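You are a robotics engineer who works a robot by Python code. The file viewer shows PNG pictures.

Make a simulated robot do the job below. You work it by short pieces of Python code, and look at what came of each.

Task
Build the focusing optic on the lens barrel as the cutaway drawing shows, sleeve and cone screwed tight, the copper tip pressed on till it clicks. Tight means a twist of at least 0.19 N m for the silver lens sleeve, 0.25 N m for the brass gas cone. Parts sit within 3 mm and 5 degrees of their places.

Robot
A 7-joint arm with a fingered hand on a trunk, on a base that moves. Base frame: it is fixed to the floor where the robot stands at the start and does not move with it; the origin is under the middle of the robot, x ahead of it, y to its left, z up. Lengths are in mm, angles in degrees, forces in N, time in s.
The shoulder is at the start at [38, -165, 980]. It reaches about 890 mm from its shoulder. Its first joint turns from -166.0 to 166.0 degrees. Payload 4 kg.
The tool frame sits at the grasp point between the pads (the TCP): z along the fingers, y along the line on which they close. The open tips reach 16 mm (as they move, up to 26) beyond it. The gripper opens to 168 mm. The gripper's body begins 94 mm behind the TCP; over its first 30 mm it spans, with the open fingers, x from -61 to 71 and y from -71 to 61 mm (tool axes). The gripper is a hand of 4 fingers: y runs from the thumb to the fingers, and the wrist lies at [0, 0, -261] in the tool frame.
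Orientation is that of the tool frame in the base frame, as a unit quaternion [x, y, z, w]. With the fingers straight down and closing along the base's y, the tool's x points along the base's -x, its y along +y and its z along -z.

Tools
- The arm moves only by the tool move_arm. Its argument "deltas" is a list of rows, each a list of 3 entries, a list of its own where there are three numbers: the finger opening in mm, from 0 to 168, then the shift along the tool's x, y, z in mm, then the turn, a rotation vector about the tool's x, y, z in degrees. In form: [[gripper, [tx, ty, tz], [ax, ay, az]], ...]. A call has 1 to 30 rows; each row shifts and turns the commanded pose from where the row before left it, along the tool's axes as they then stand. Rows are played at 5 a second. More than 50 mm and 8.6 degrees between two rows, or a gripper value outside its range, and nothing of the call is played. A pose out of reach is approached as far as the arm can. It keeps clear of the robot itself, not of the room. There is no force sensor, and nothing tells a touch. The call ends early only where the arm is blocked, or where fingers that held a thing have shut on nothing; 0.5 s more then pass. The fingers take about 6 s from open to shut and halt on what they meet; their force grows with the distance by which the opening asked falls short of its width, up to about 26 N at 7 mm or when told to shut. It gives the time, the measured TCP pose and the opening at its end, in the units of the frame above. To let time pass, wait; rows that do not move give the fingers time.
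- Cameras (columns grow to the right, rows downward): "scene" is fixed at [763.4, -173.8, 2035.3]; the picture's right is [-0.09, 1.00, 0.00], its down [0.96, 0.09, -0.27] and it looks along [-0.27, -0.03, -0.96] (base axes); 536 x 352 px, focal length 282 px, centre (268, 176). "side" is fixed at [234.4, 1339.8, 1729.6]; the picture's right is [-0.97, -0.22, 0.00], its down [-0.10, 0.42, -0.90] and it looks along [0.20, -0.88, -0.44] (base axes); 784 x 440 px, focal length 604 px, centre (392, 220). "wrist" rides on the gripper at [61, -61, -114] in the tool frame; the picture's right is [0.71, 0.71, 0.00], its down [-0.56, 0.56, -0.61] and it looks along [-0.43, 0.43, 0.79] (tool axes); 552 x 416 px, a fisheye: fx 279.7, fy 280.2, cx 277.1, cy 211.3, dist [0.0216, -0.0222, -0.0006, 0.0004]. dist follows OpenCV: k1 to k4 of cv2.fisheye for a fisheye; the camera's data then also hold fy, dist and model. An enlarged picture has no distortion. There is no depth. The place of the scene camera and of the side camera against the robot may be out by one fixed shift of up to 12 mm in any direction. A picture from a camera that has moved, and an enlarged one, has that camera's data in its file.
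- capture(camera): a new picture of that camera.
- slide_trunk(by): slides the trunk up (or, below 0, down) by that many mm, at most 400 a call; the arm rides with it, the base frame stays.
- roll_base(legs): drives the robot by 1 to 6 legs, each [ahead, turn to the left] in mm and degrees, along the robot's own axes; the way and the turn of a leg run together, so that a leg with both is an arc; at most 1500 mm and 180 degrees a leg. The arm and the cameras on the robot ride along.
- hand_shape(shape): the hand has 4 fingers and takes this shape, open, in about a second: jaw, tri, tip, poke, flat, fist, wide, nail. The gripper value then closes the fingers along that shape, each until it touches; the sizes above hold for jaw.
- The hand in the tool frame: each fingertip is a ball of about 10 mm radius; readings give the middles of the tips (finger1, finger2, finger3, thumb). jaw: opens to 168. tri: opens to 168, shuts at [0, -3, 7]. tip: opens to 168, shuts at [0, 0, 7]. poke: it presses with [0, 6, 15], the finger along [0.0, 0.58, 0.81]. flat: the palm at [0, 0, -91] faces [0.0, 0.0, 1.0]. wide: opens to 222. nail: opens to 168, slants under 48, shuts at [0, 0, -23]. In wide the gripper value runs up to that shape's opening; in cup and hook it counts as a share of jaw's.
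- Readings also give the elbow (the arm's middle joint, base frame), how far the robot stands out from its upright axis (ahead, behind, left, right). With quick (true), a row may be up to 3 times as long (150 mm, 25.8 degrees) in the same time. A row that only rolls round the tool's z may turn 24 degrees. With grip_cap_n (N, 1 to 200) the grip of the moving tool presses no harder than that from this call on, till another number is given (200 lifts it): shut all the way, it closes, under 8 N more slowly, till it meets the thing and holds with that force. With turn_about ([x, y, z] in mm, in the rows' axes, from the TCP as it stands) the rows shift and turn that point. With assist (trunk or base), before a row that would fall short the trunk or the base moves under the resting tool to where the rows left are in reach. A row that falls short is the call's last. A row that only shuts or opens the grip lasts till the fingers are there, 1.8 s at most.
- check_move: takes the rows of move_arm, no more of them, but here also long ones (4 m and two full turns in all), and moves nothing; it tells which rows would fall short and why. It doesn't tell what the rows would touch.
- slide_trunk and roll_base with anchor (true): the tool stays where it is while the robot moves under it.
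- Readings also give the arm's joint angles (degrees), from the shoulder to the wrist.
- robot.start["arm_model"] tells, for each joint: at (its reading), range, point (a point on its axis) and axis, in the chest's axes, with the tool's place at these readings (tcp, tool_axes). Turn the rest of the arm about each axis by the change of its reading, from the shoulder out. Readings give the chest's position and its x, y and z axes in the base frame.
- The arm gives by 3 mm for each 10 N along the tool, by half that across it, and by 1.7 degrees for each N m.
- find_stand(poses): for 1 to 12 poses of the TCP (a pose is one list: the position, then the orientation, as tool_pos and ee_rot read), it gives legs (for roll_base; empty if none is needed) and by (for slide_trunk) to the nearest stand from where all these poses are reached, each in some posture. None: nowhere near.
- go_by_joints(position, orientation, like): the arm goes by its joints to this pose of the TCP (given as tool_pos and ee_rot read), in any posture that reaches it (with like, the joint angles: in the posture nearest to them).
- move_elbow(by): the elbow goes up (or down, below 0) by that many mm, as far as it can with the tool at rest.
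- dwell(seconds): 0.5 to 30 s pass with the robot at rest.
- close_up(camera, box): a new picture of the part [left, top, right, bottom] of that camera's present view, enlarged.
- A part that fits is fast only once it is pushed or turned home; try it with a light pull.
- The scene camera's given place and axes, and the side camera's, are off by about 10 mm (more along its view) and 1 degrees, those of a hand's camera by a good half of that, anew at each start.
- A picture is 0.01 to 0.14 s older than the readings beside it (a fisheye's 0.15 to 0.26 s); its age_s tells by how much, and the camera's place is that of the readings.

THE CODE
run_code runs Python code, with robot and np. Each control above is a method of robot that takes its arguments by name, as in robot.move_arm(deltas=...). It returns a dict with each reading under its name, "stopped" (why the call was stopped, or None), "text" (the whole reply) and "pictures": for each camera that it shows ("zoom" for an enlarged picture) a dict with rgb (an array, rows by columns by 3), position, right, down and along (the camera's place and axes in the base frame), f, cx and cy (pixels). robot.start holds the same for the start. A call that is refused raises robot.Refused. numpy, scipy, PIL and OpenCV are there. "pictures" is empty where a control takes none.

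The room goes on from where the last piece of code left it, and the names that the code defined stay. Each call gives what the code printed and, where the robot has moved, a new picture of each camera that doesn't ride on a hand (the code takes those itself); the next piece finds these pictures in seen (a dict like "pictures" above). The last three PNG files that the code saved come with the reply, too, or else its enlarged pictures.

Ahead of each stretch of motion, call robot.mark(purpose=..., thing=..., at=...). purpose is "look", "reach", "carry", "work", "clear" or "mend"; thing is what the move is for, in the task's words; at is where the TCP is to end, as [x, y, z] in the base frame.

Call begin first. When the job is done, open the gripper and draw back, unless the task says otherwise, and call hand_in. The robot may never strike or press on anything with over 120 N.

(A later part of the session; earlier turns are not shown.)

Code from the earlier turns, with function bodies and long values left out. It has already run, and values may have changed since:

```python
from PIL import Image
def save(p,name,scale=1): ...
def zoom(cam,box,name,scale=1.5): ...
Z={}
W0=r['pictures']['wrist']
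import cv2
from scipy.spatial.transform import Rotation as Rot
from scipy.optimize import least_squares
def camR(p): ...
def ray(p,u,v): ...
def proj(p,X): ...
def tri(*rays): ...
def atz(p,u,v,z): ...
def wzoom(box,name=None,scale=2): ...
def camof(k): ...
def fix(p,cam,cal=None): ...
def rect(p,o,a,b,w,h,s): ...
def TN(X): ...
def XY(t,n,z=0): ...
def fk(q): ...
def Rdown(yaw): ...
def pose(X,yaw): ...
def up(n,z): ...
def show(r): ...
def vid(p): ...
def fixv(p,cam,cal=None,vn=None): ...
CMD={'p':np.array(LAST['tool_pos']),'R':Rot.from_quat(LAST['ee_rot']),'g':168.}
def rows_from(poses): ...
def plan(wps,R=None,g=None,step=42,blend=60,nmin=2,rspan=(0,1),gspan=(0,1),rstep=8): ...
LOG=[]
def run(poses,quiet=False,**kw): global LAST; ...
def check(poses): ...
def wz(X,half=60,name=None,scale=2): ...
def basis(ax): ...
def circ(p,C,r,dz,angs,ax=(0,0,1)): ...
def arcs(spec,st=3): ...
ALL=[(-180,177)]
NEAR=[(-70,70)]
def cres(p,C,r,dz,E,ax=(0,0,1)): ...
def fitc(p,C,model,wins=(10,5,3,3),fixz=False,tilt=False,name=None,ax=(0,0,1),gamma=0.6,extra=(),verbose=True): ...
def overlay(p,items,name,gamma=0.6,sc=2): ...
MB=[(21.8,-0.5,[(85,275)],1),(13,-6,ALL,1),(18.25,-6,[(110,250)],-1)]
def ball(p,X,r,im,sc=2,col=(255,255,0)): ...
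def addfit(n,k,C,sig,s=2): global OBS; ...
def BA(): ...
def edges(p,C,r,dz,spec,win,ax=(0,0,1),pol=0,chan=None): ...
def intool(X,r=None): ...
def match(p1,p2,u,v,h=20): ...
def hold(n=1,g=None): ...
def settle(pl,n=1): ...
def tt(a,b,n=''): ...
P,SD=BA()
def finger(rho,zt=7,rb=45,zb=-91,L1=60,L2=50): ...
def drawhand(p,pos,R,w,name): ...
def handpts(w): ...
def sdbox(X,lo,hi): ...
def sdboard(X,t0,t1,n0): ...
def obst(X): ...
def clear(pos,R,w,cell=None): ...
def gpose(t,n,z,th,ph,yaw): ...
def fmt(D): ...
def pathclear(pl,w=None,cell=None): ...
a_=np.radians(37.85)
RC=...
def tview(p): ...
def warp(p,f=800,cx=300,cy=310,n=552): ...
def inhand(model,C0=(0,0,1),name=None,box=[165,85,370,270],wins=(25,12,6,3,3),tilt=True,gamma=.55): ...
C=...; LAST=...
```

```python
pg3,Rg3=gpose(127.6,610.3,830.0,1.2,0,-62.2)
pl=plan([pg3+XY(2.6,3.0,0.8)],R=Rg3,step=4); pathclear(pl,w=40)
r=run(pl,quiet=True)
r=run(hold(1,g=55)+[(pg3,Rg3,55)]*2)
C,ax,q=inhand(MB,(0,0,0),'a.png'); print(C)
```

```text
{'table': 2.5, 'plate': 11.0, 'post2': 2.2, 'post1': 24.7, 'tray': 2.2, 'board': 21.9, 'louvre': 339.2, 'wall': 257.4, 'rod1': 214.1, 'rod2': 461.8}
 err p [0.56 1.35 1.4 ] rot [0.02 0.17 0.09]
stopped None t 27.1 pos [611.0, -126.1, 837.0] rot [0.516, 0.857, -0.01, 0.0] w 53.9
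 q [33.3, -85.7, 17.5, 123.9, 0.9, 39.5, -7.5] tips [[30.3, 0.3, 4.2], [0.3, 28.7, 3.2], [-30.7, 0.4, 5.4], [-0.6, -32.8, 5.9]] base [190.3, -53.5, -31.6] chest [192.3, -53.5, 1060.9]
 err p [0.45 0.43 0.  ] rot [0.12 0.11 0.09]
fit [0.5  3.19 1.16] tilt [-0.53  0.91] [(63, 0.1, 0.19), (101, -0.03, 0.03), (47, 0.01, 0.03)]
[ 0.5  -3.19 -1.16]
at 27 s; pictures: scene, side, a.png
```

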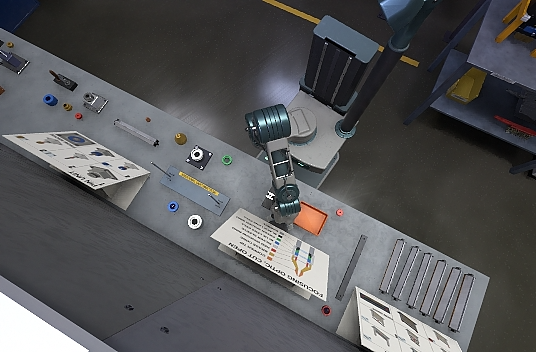

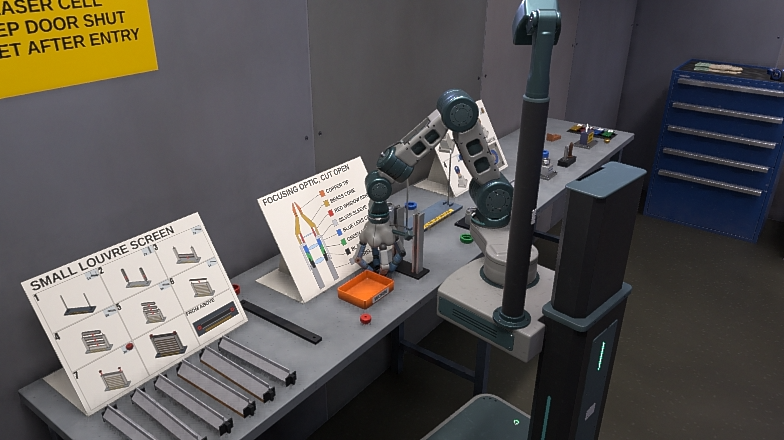

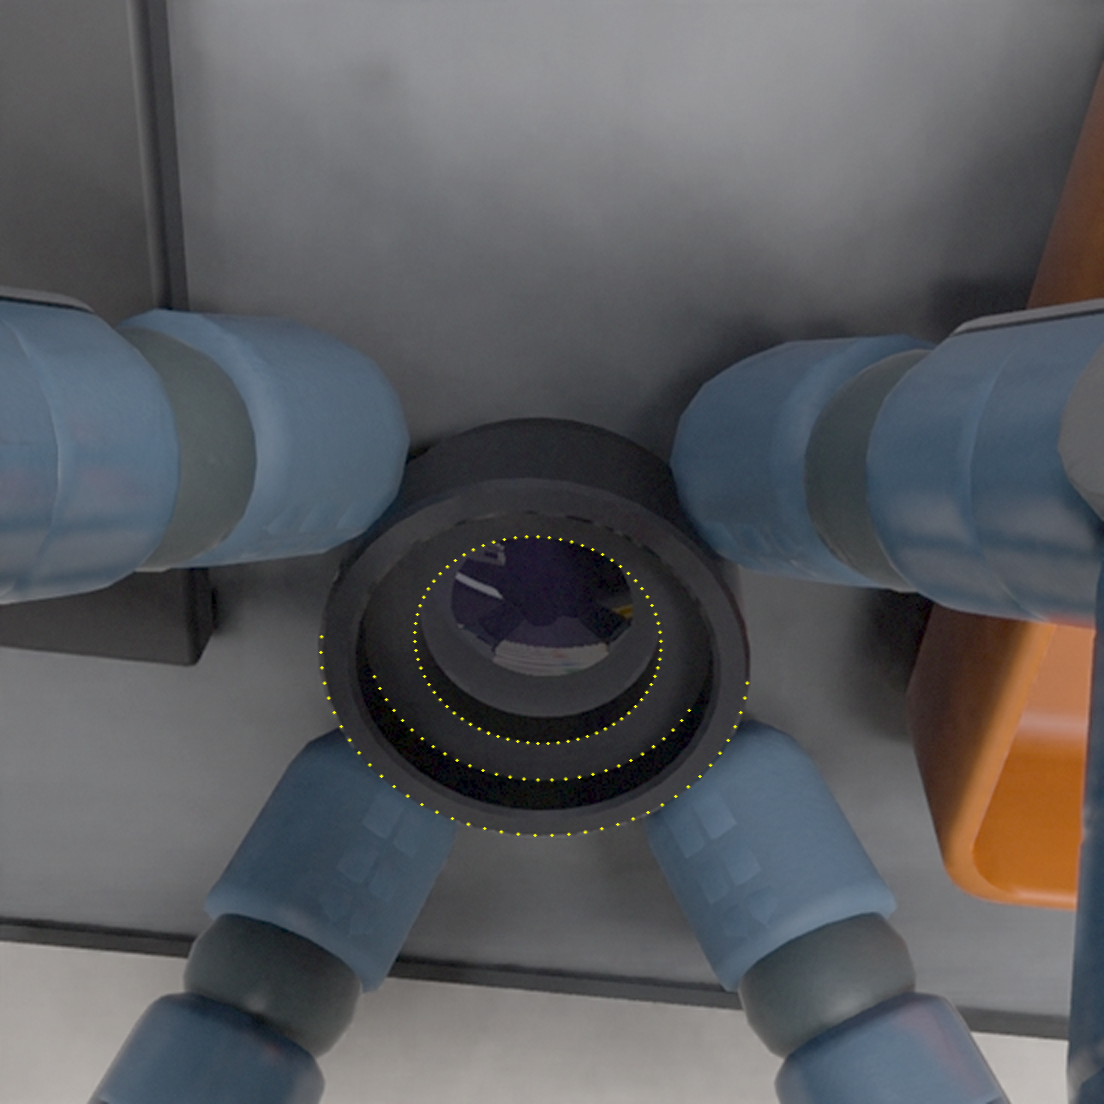

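```python
r=run(hold(2,g=58.5))
C,ax,q=inhand(MB,(0,0,0),'a.png'); print(C)
```

```text
stopped None t 28.2 pos [611.0, -126.1, 836.8] rot [0.516, 0.857, -0.01, 0.0] w 58.4
 q [33.3, -85.7, 17.6, 123.9, 0.9, 39.4, -7.5] tips [[36.3, 0.0, 6.0], [-0.1, 36.2, 6.1], [-36.8, 0.1, 6.0], [0.2, -37.0, 5.7]] base [190.3, -53.5, -31.6] chest [192.3, -53.6, 1060.9]
 err p [ 0.45  0.43 -0.2 ] rot [0.12 0.11 0.09]
fit [0.6  3.3  0.99] tilt [-0.38  1.07] [(52, 0.06, 0.13), (100, -0.02, 0.03), (47, 0.01, 0.03)]
[ 0.6  -3.3  -0.99]
at 28 s; pictures: scene, side, a.png
```

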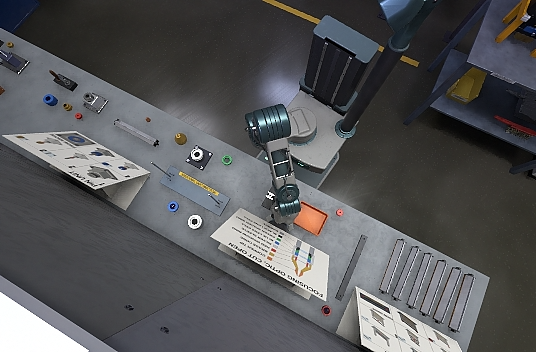

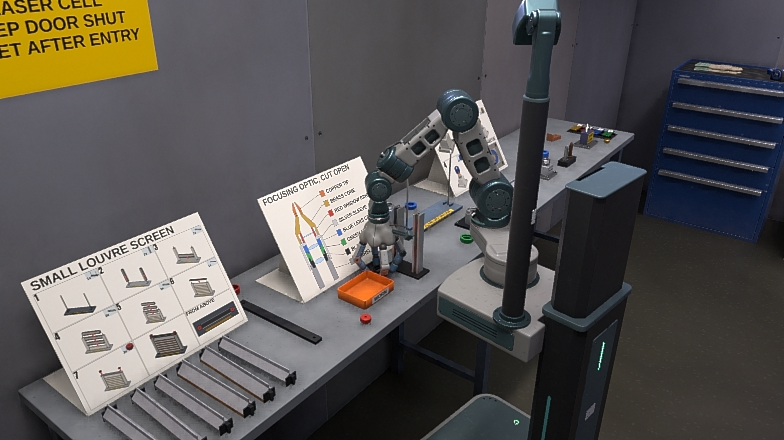

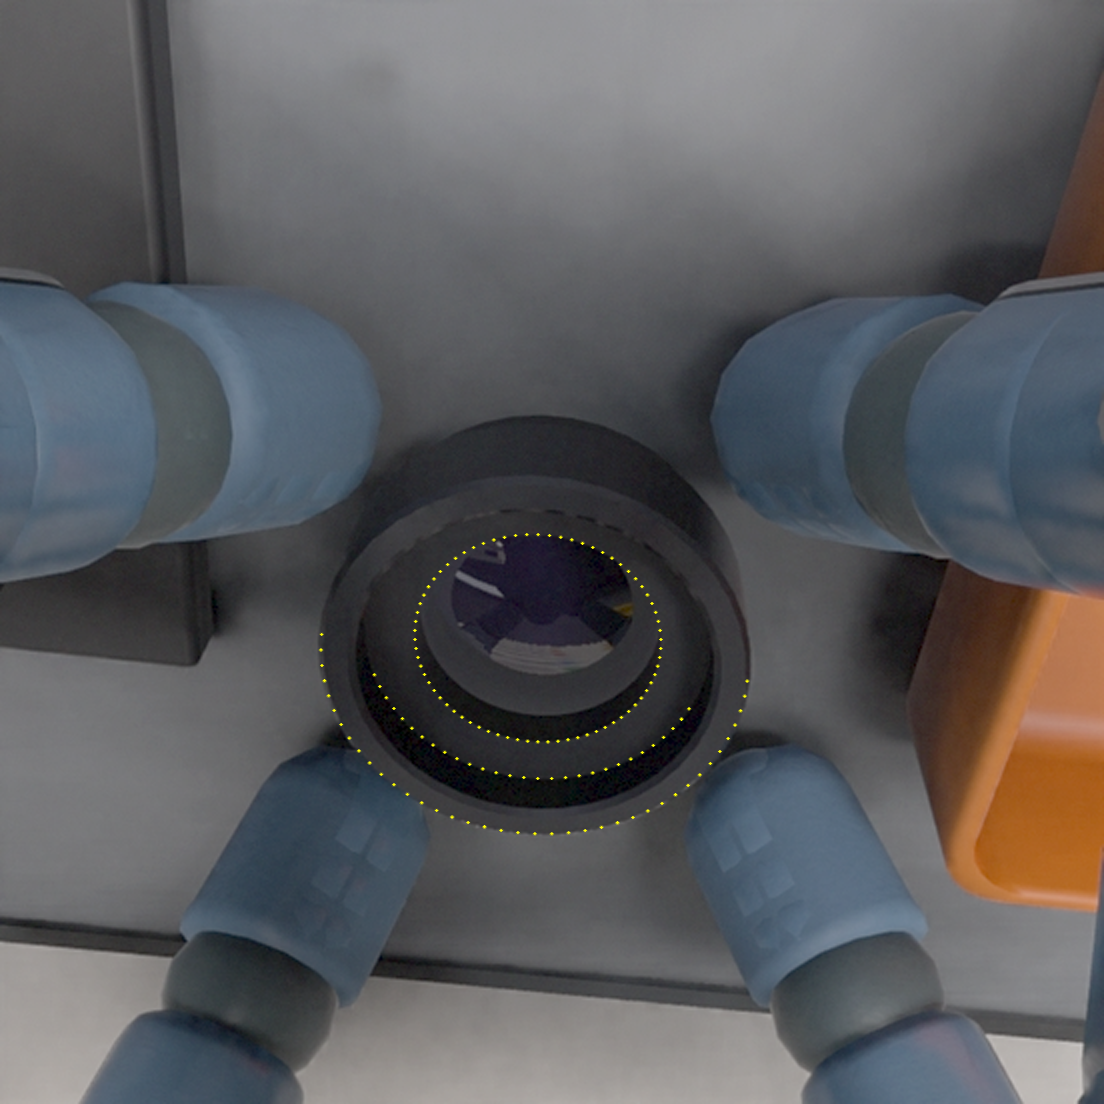

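```python
r=run(hold(2,g=34))
C,ax,q=inhand(MB,C,'b.png'); print(C)
r=run(plan([CMD['p']+XY(1,0,9)],step=5))
for i in range(3):
    C,ax,q=inhand(MB,C,'a.png'); print(LAST['clock'],C,LAST['gripper_width'],np.array(LAST['fingertips']).tolist())
    if i<2: LAST=robot.dwell(seconds=0.8)
```

```text
stopped None t 29.3 pos [611.0, -126.0, 836.8] rot [0.516, 0.857, -0.01, 0.0] w 43.7
 q [33.4, -85.7, 17.5, 124.0, 0.9, 39.4, -7.5] tips [[27.7, 0.2, 4.8], [-0.3, 28.4, 5.8], [-27.9, 0.3, 5.0], [0.0, -27.0, 4.9]] base [190.3, -53.5, -31.6] chest [192.4, -53.5, 1060.9]
 err p [ 0.45  0.53 -0.2 ] rot [0.12 0.11 0.09]
fit [ 0.5  -0.14  1.83] tilt [-0.8  -0.08] [(64, 0.1, 0.16), (100, -0.03, 0.03), (47, 0.03, 0.04)]
[ 0.5   0.14 -1.83]
stopped None t 30.3 pos [609.8, -125.0, 846.8] rot [0.516, 0.857, -0.01, 0.0] w 43.4
 q [33.1, -85.7, 16.2, 123.6, 0.9, 41.1, -7.3] tips [[27.7, 0.2, 4.8], [-0.2, 28.4, 5.3], [-27.9, 0.3, 5.0], [0.0, -27.0, 4.9]] base [190.3, -53.5, -31.6] chest [192.2, -53.6, 1060.9]
 err p [-1.15  0.62  0.8 ] rot [0.12 0.11 0.09]
fit [ 0.7  -0.16  2.44] tilt [-0.9  -0.93] [(62, 0.09, 0.14), (98, -0.04, 0.04), (47, 0.01, 0.04)]
30.3 [ 0.7   0.16 -2.44] 43.4 [[27.7, 0.2, 4.8], [-0.2, 28.4, 5.3], [-27.9, 0.3, 5.0], [0.0, -27.0, 4.9]]
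fit [ 0.71 -0.11  2.51] tilt [-0.96 -0.91] [(61, 0.08, 0.12), (96, -0.04, 0.05), (45, 0.01, 0.05)]
31.1 [ 0.71  0.11 -2.51] 43.4 [[27.7, 0.2, 4.8], [-0.2, 28.4, 5.3], [-27.9, 0.3, 5.0], [0.0, -27.0, 4.9]]
fit [ 0.72 -0.09  2.55] tilt [-1.05 -0.85] [(61, 0.08, 0.12), (95, -0.04, 0.04), (47, 0.01, 0.04)]
31.9 [ 0.72  0.09 -2.55] 43.4 [[27.7, 0.2, 4.8], [-0.2, 28.4, 5.3], [-27.9, 0.3, 5.0], [0.0, -27.0, 4.9]]
at 32 s; pictures: scene, side, b.png, a.png
```

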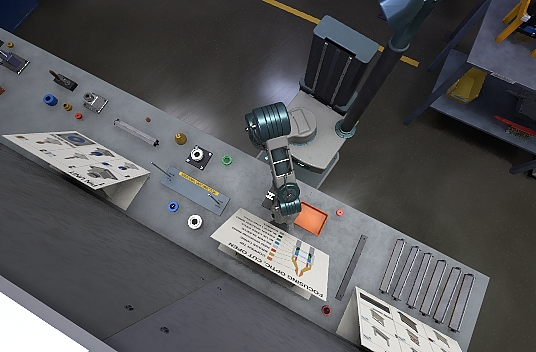

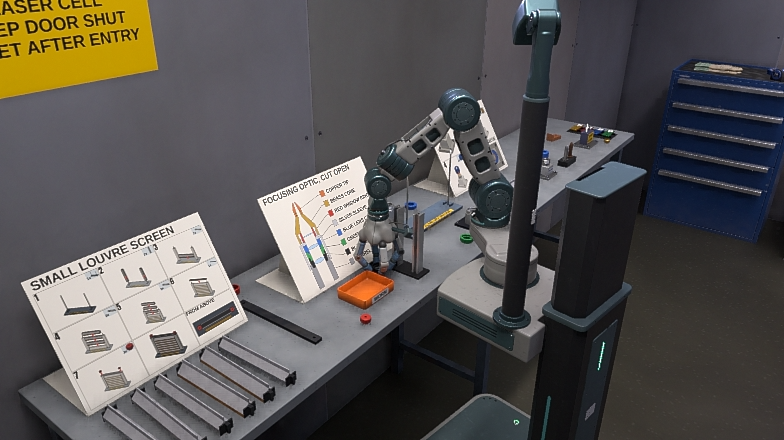

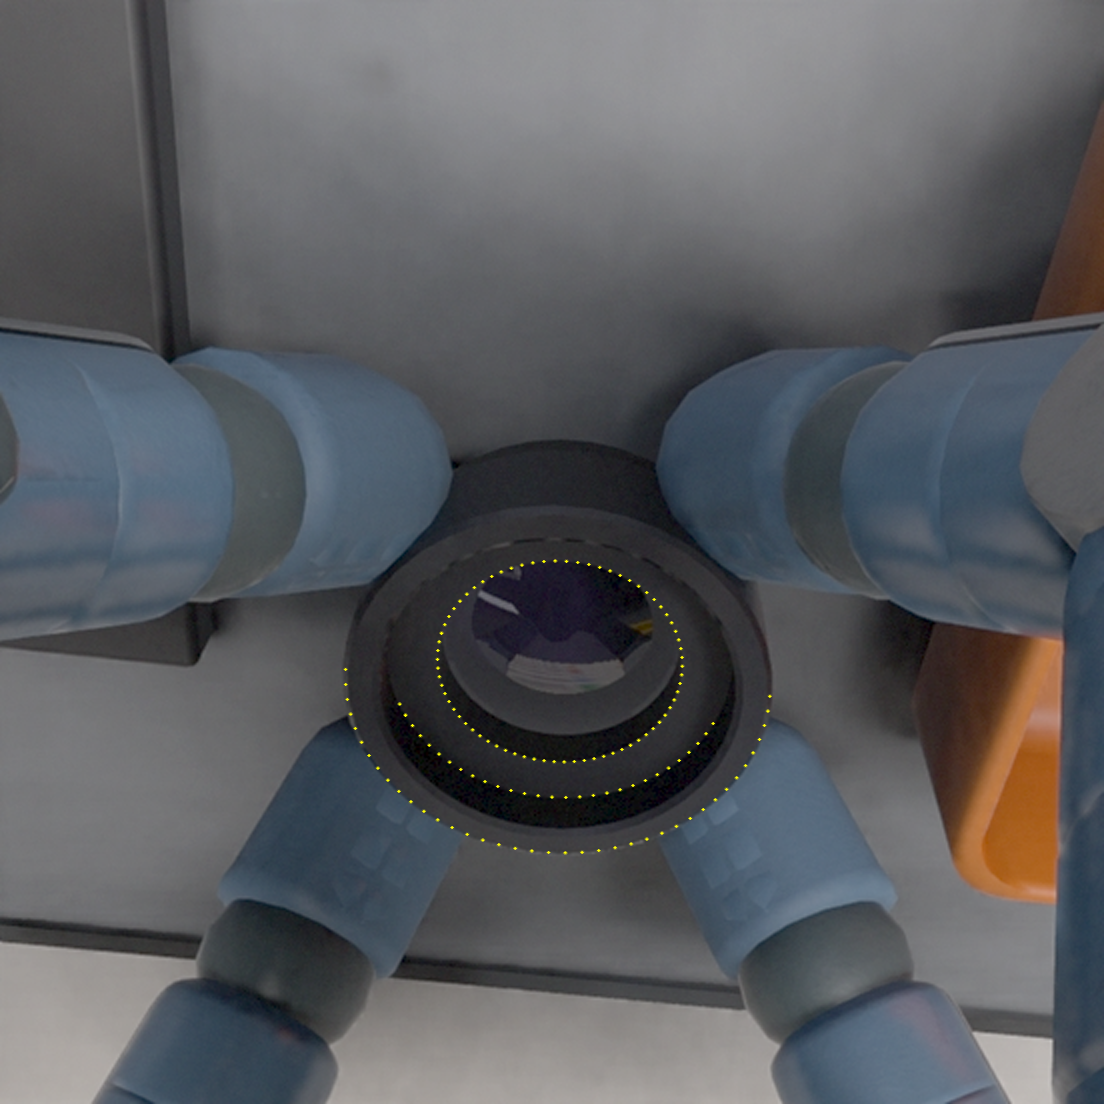

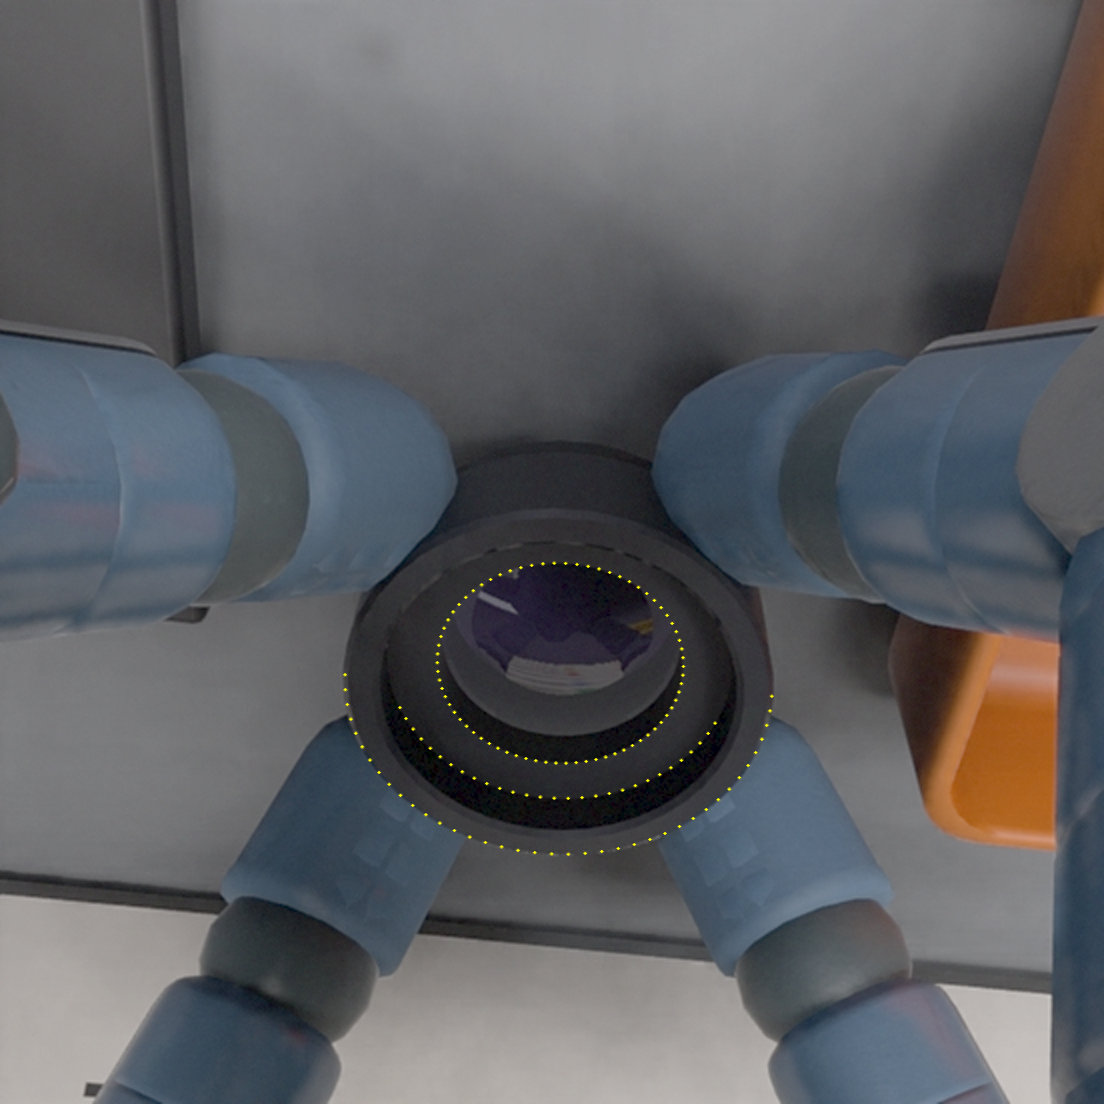

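```python
robot.mark(purpose='carry',thing='black lens cell',at=[386,-519,885])
pl=plan([XY(131,610,885),XY(160,600,1000)],R=Rdown(-60),step=25,blend=25); pathclear(pl,w=43)
r=run(pl)
C,ax,q=inhand(MB,C,'a.png'); print(C)
```

```text
{'table': 19.6, 'plate': 20.3, 'post2': 3.3, 'post1': 22.7, 'tray': 6.4, 'board': 32.5, 'louvre': 342.4, 'wall': 259.6, 'rod1': 213.1, 'rod2': 460.8}
stopped None t 34.2 pos [614.0, -89.7, 999.9] rot [0.503, 0.864, 0.001, 0.0] w 43.4
 q [26.8, -83.7, -0.9, 110.6, -0.4, 70.3, -3.9] tips [[27.7, 0.2, 4.8], [-0.2, 28.4, 5.3], [-27.9, 0.3, 5.0], [0.0, -27.0, 4.9]] base [190.3, -53.5, -31.6] chest [192.4, -53.6, 1060.9]
 err p [ 0.01  3.15 -0.1 ] rot [ 0.1  -0.06 -0.41]
fit [1.28 0.43 3.16] tilt [-0.58 -0.31] [(63, 0.01, 0.03), (21, -0.16, 0.16), (44, -0.01, 0.05)]
[ 1.28 -0.43 -3.16]
at 34 s; pictures: scene, side, a.png
```

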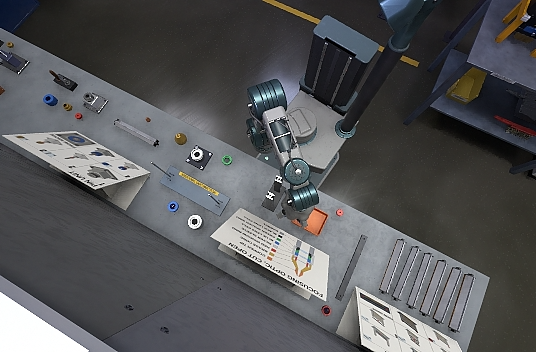

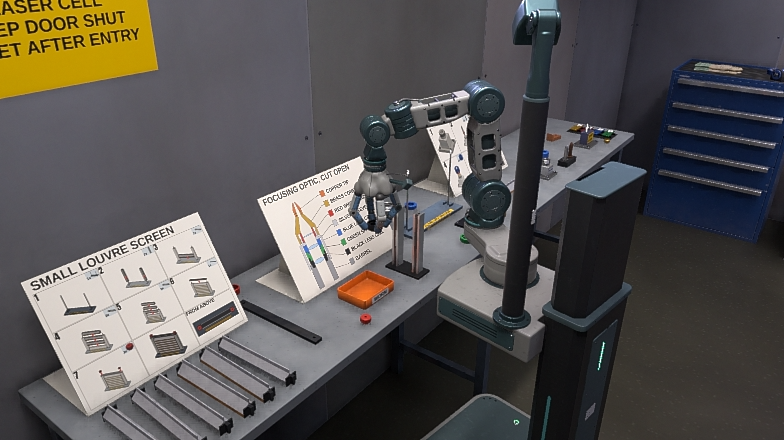

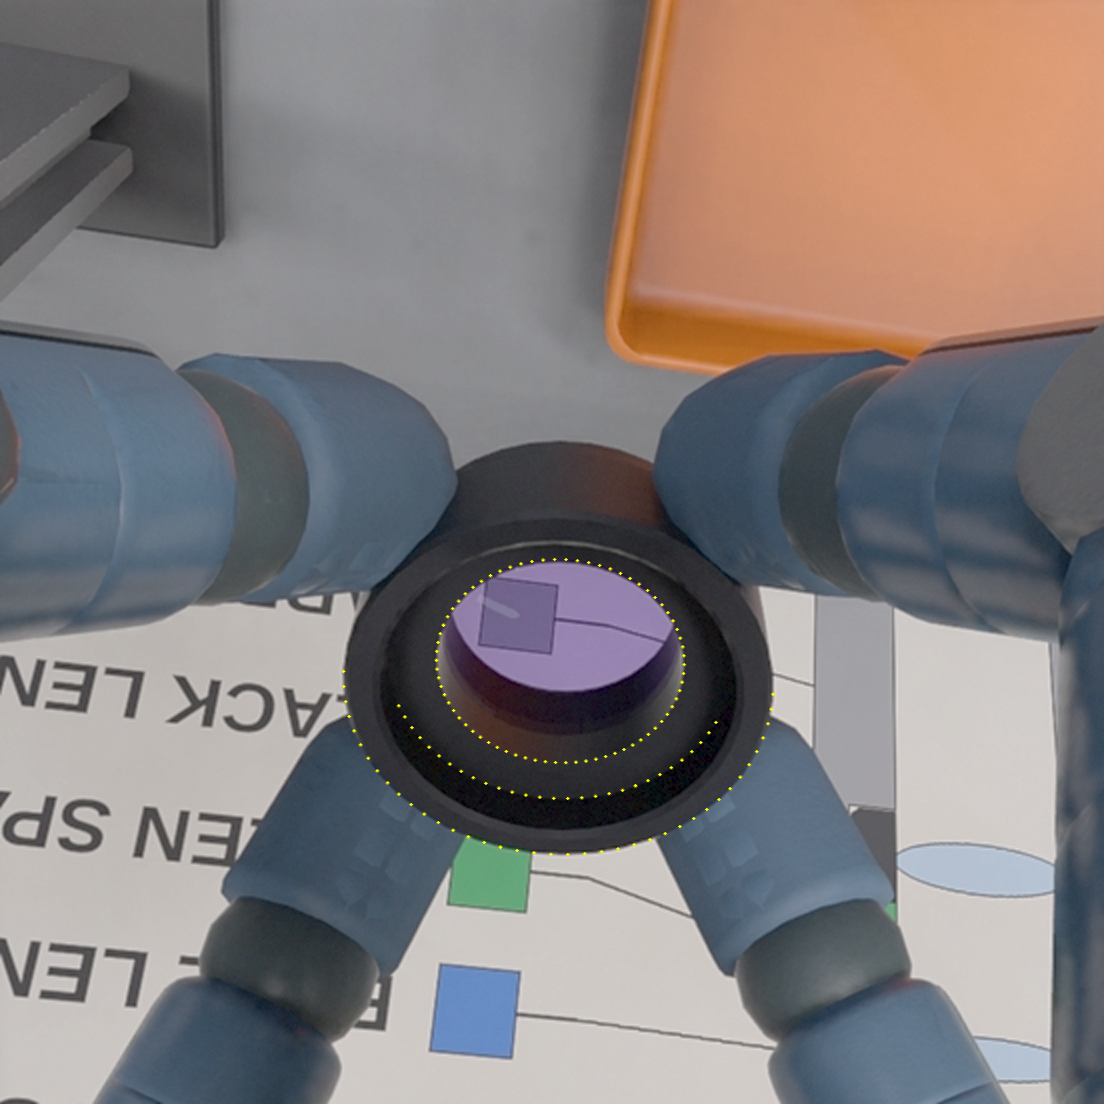

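```python
pl=plan([XY(155,595,1062),XY(-120,560,1062),up('barrel',1045),up('barrel',975)],R=Rdown(-33.4),blend=60,step=32); pathclear(pl,w=43); print(len(pl))
r=run(settle(pl))
MB=[(21.9,-0.6,[(85,275)],1),(13,-6,ALL,0),(18.25,-6,[(110,250)],-1)]
C,ax,q=inhand(MB,(0.7,0.1,-2.5),box=[165,45,370,255],wins=(5,3)); print(C)
Fm=np.diag([1.,-1,-1])
Cb0=Fm@intool(P['barrel']); print(Cb0)
overlay(q,[(Fm@C,ax,MB),(Cb0,(0,0,1),[(24,0,ALL),(13,-8,ALL)])],'a.png',gamma=.8)
```

```text
{'table': 140.2, 'plate': 177.1, 'post2': 34.5, 'post1': 37.9, 'tray': 148.6, 'board': 119.0, 'louvre': 352.4, 'wall': 269.1, 'rod1': 83.4, 'rod2': 74.3}
21
stopped None t 38.8 pos [384.2, -519.7, 974.8] rot [0.29, 0.957, -0.002, -0.001] w 43.0
 q [77.4, -54.3, 5.6, 107.9, 0.6, 66.5, -111.5] tips [[27.7, 0.2, 4.8], [-0.2, 28.4, 5.3], [-27.9, 0.3, 5.0], [0.0, -27.0, 4.9]] base [190.3, -53.5, -31.6] chest [191.9, -53.6, 1059.2]
 err p [-1.68 -0.26 -0.2 ] rot [-0.19  0.18 -0.32]
fit [0.83 0.14 2.76] tilt [-1.22 -0.36] [(62, 0.01, 0.03), (94, -0.0, 0.02), (39, -0.04, 0.07)]
[ 0.83 -0.14 -2.76]
[ -1.33  -1.59 -99.64]
at 39 s; pictures: scene, side, a.png
```

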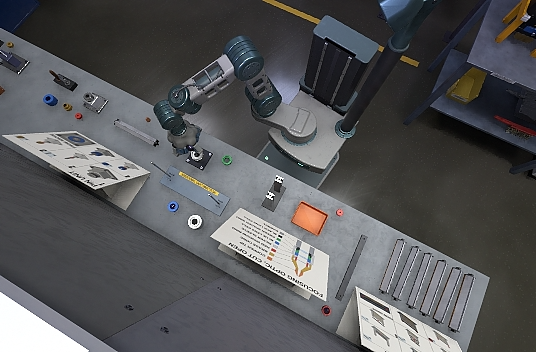

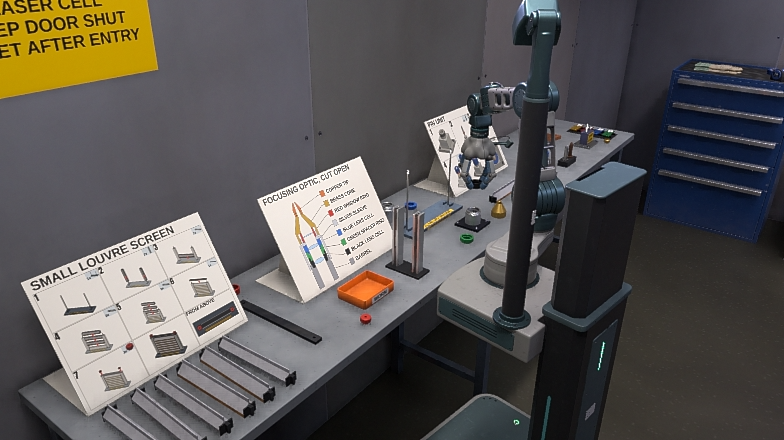

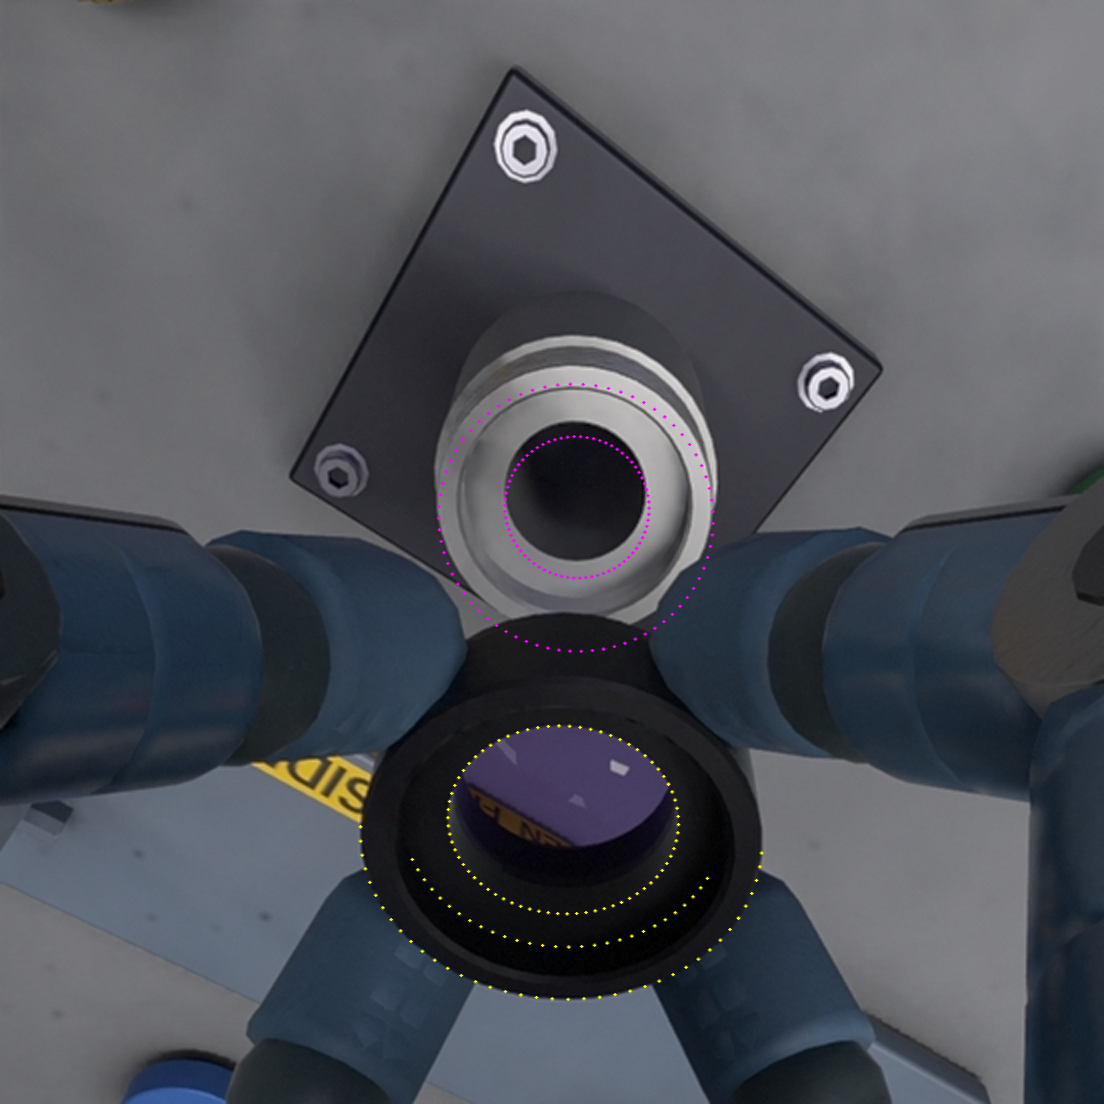

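```python
def upax(r=None):
    r=r or LAST; return Fm@Rot.from_quat(r['ee_rot']).inv().apply([0,0,1])
def t2w(v,r=None):
    r=r or LAST; return Rot.from_quat(r['ee_rot']).apply(Fm@np.array(v))
MBAR=[(24,0,[(-70,70)],-1),(13,-8,ALL,1),(26,-12,[(-75,75)],-1)]
Cb,_=fitc(q,Cb0,MBAR,ax=upax(),wins=(12,5,3,2),name='a.png',gamma=.9)
for m in MBAR: fitc(q,Cb,[m],ax=upax(),wins=(2,2))
print('barrel - part (world axes)',t2w(Cb-Fm@C), 'barrel world',t2w(Cb)+LAST['tool_pos'])
# bolts
uv=np.array([[829,387],[525,150],[337,476]])/2; rel=np.array([P[n]-P['barrel'] for n in ['b1','b3','b4']]); print(rel,[TN(x) for x in rel])
rel=np.array([XY(36,-36,-42.5),XY(-36,-36,-42.5),XY(-36,36,-42.5)])
Ri=Rot.from_quat(LAST['ee_rot']).inv()
s=least_squares(lambda x:(proj(q,x[:3]+(Ri*Rot.from_euler('z',x[3],degrees=True)).apply(rel)@Fm)-uv).ravel(),np.r_[Cb,0]); print(s.x,s.fun)
Z['s20']=zoom('side',[412,160,542,233],'b.png',2)
Z['t20']=zoom('scene',[160,128,230,174],'c.png',2)
```

```text
fit [  -0.61   -0.36 -104.57] tilt [0.04 0.25] [(47, 0.11, 0.11), (120, -0.13, 0.13), (51, -0.0, 0.03)]
fit [  -0.25   -0.15 -103.42] tilt [0.04 0.25] [(47, 0.0, 0.03)]
fit [  -1.34   -0.98 -106.78] tilt [0.04 0.25] [(120, -0.0, 0.01)]
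fit [  -0.5    -0.28 -103.86] tilt [0.04 0.25] [(51, -0.0, 0.02)]
barrel - part (world axes) [   1.15   -0.73 -107.33] barrel world [ 384.59 -520.08  870.23]
[[-19.18  47.07 -42.57]
 [-47.64 -19.14 -42.53]
 [ 18.45 -47.81 -42.65]] [array([ 35.5, -36.4, -42.6]), array([-36.6, -36. , -42.5]), array([-36.5,  36. , -42.6])]
[  -0.59   -0.03 -103.75    0.02] [-0.25  0.46 -0.23 -0.58  0.53  0.19]
at 39 s; pictures: a.png, b.png, c.png
```

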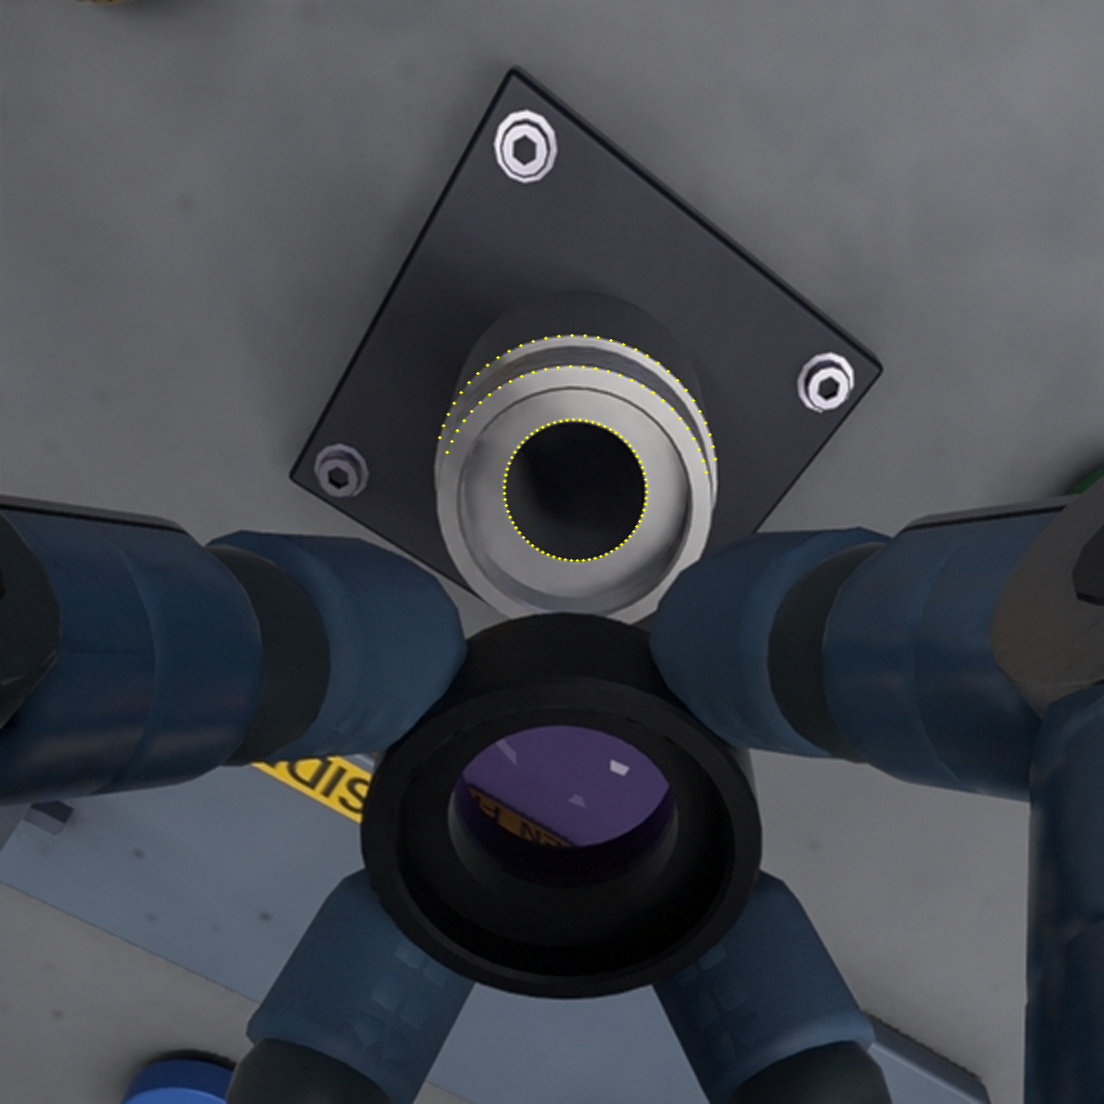

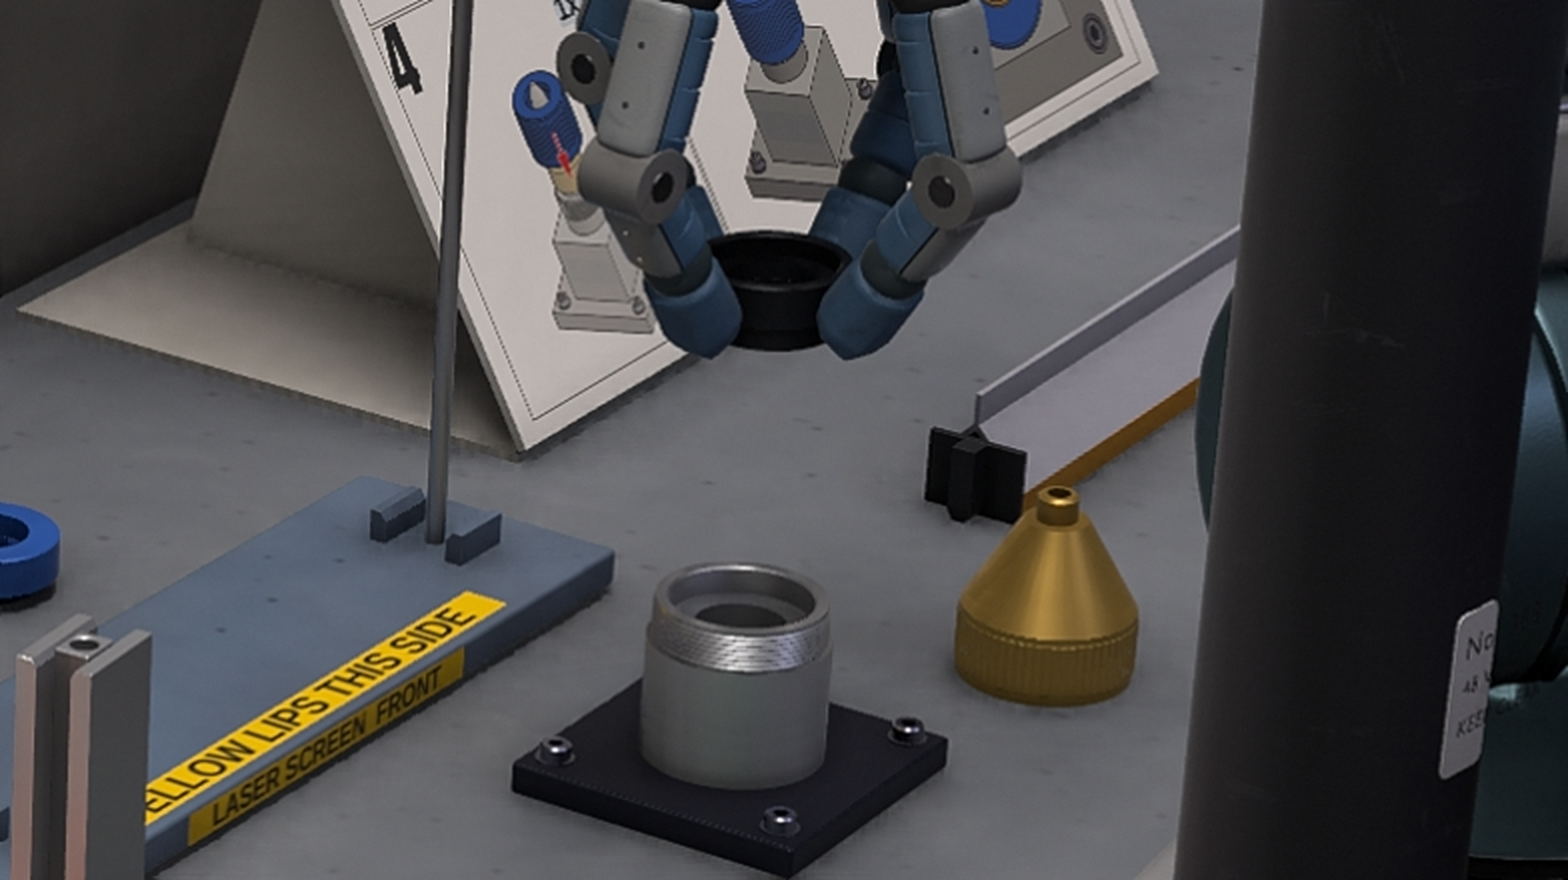

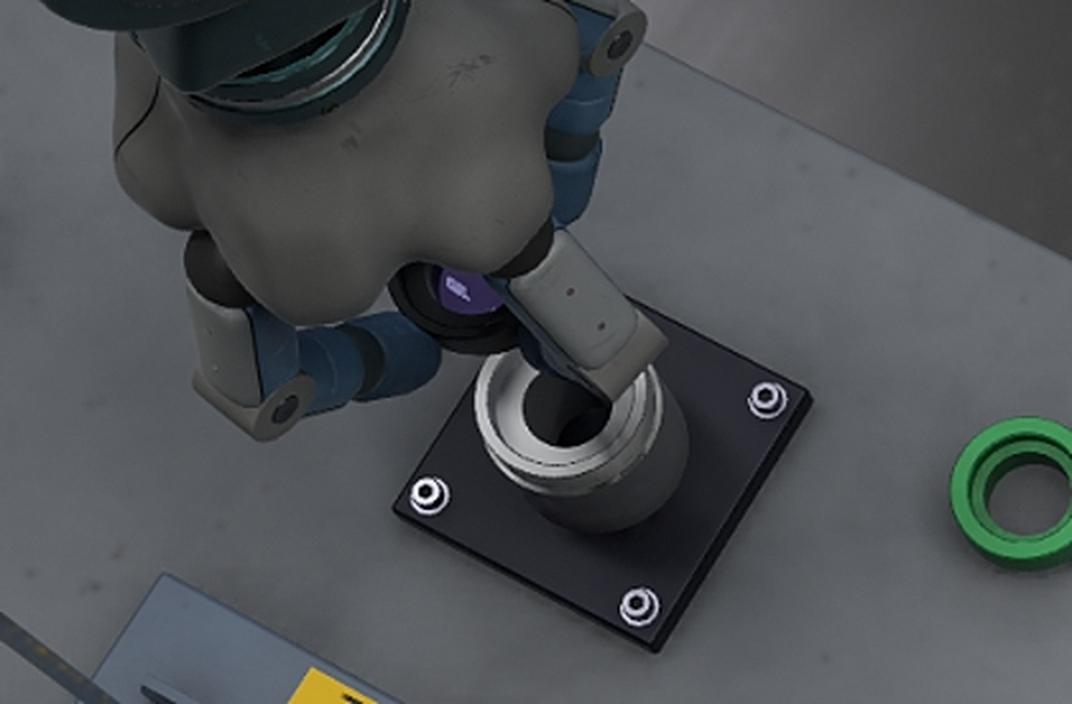

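```python
s20=fix(Z['s20'],'side')
def sidefit(p,C,model,wins=(6,3,2),name=None,extra=(),gamma=.7):
    # fit only across the view and in height
    C=np.array(C,float); d=C-p['position']; lat=np.array([-d[1],d[0],0]); lat/=np.linalg.norm(lat)
    for w in wins:
        Es=[edges(p,C,m[0],m[1],m[2],w,(0,0,1),*(m[3:])) for m in model]
        def f(x):
            c=C+lat*x[0]+[0,0,x[1]]; out=[]
            for m,E in zip(model,Es):
                if not len(E): continue
                a=proj(p,circ(p,c,m[0],m[1],E[:,2])); t=proj(p,circ(p,c,m[0],m[1],E[:,2]+.5))-a; t/=np.linalg.norm(t,axis=1)[:,None]
                out.append((E[:,0]-a[:,0])*t[:,1]-(E[:,1]-a[:,1])*t[:,0])
            return np.concatenate(out)
        s=least_squares(f,[0,0],loss='cauchy',f_scale=0.15*w); C=C+lat*s.x[0]+[0,0,s.x[1]]
    if name: overlay(p,[(C,(0,0,1),model)]+list(extra),name,gamma)
    print('side fit',C,np.median(np.abs(s.fun)).round(2)); return C
SB=[(24,0,[(95,265)],0),(26,-48,[(-85,85)],-1)]
Cs=sidefit(s20,P['barrel'],SB[:1])
Cp=sidefit(s20,P['barrel']+[-1,0.75,106],[(21.9,-.5,[(140,220)],1),(19.85,-18.5,[(-35,35)],1)],name='a.png',extra=[(Cs,(0,0,1),SB)])
print(Cs-Cp)
```

```text
side fit [ 385.31 -519.49  872.32] 0.22
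side fit [ 382.69 -518.87  976.96] 0.3
[   2.62   -0.62 -104.65]
at 39 s; pictures: a.png
```

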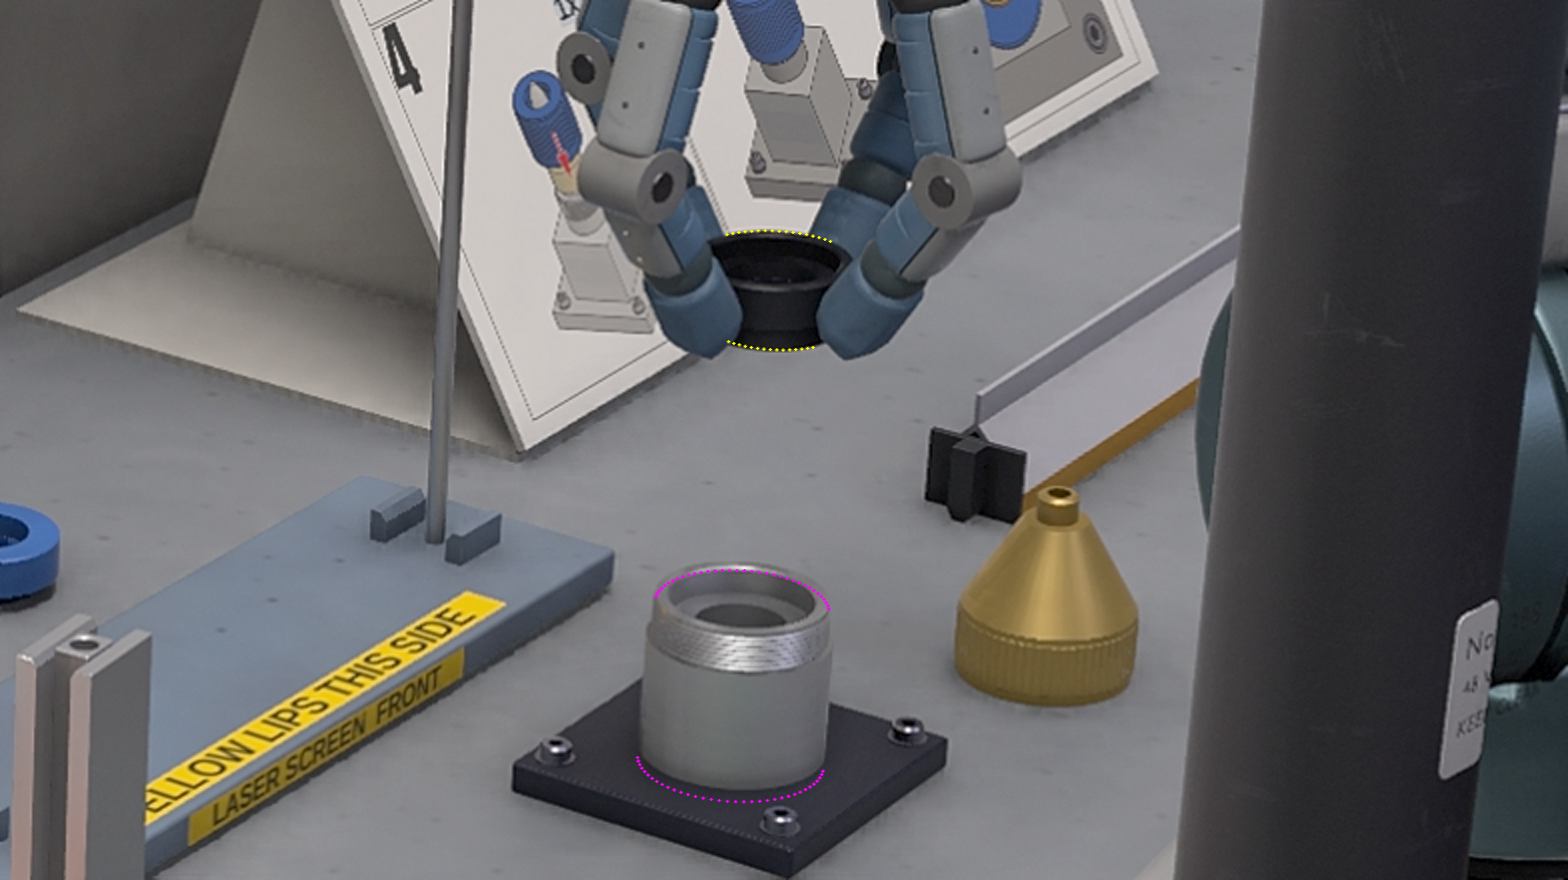

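```python
Q1=q; S20=LAST; Cb1=Cb
drawn=[]
def drawtips(p,r,name,off=(0,0,0)):
    im=cv2.resize((255*(p['rgb']/255.)**.6).astype(np.uint8),None,fx=2,fy=2,interpolation=cv2.INTER_CUBIC)
    for f in r['fingertips']: ball(p,np.array(r['tool_pos'])+off+Rot.from_quat(r['ee_rot']).apply(f),9.3,im)
    Image.fromarray(im).save(name)
drawtips(s20,S20,'c.png')
r=run(settle(plan([CMD['p']+[1.2,-0.7,-70]],step=22)))
C,ax,q=inhand(MB,(0.7,0.1,-2.5),box=[175,70,360,255],wins=(5,3)); print(C)
MBAR=[(24.1,0,[(-25,25)],-1),(26,-12,[(-35,35)],-1)]
overlay(q,[(Fm@C,ax,MB),(Cb1+[0.8,0.8,71],upax(),[(24,0,ALL),(26,-12,NEAR),(26,-48,NEAR)])],'a.png',gamma=.8)
Z['s21']=zoom('side',[432,185,517,233],'b.png',2)
```

```text
stopped None t 40.5 pos [386.4, -516.9, 904.4] rot [0.29, 0.957, -0.002, -0.001] w 43.0
 q [77.7, -54.9, 11.8, 115.3, 0.4, 52.9, -110.9] tips [[27.7, 0.2, 4.8], [-0.2, 28.4, 5.3], [-27.9, 0.3, 5.0], [0.0, -27.0, 4.9]] base [190.3, -53.5, -31.6] chest [192.0, -53.6, 1059.1]
 err p [-0.68  3.24 -0.6 ] rot [-0.19  0.18 -0.32]
fit [0.81 0.11 2.73] tilt [-1.28 -0.53] [(64, 0.03, 0.04), (114, -0.04, 0.04), (33, -0.04, 0.06)]
[ 0.81 -0.11 -2.73]
at 41 s; pictures: scene, side, c.png, a.png, b.png
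```

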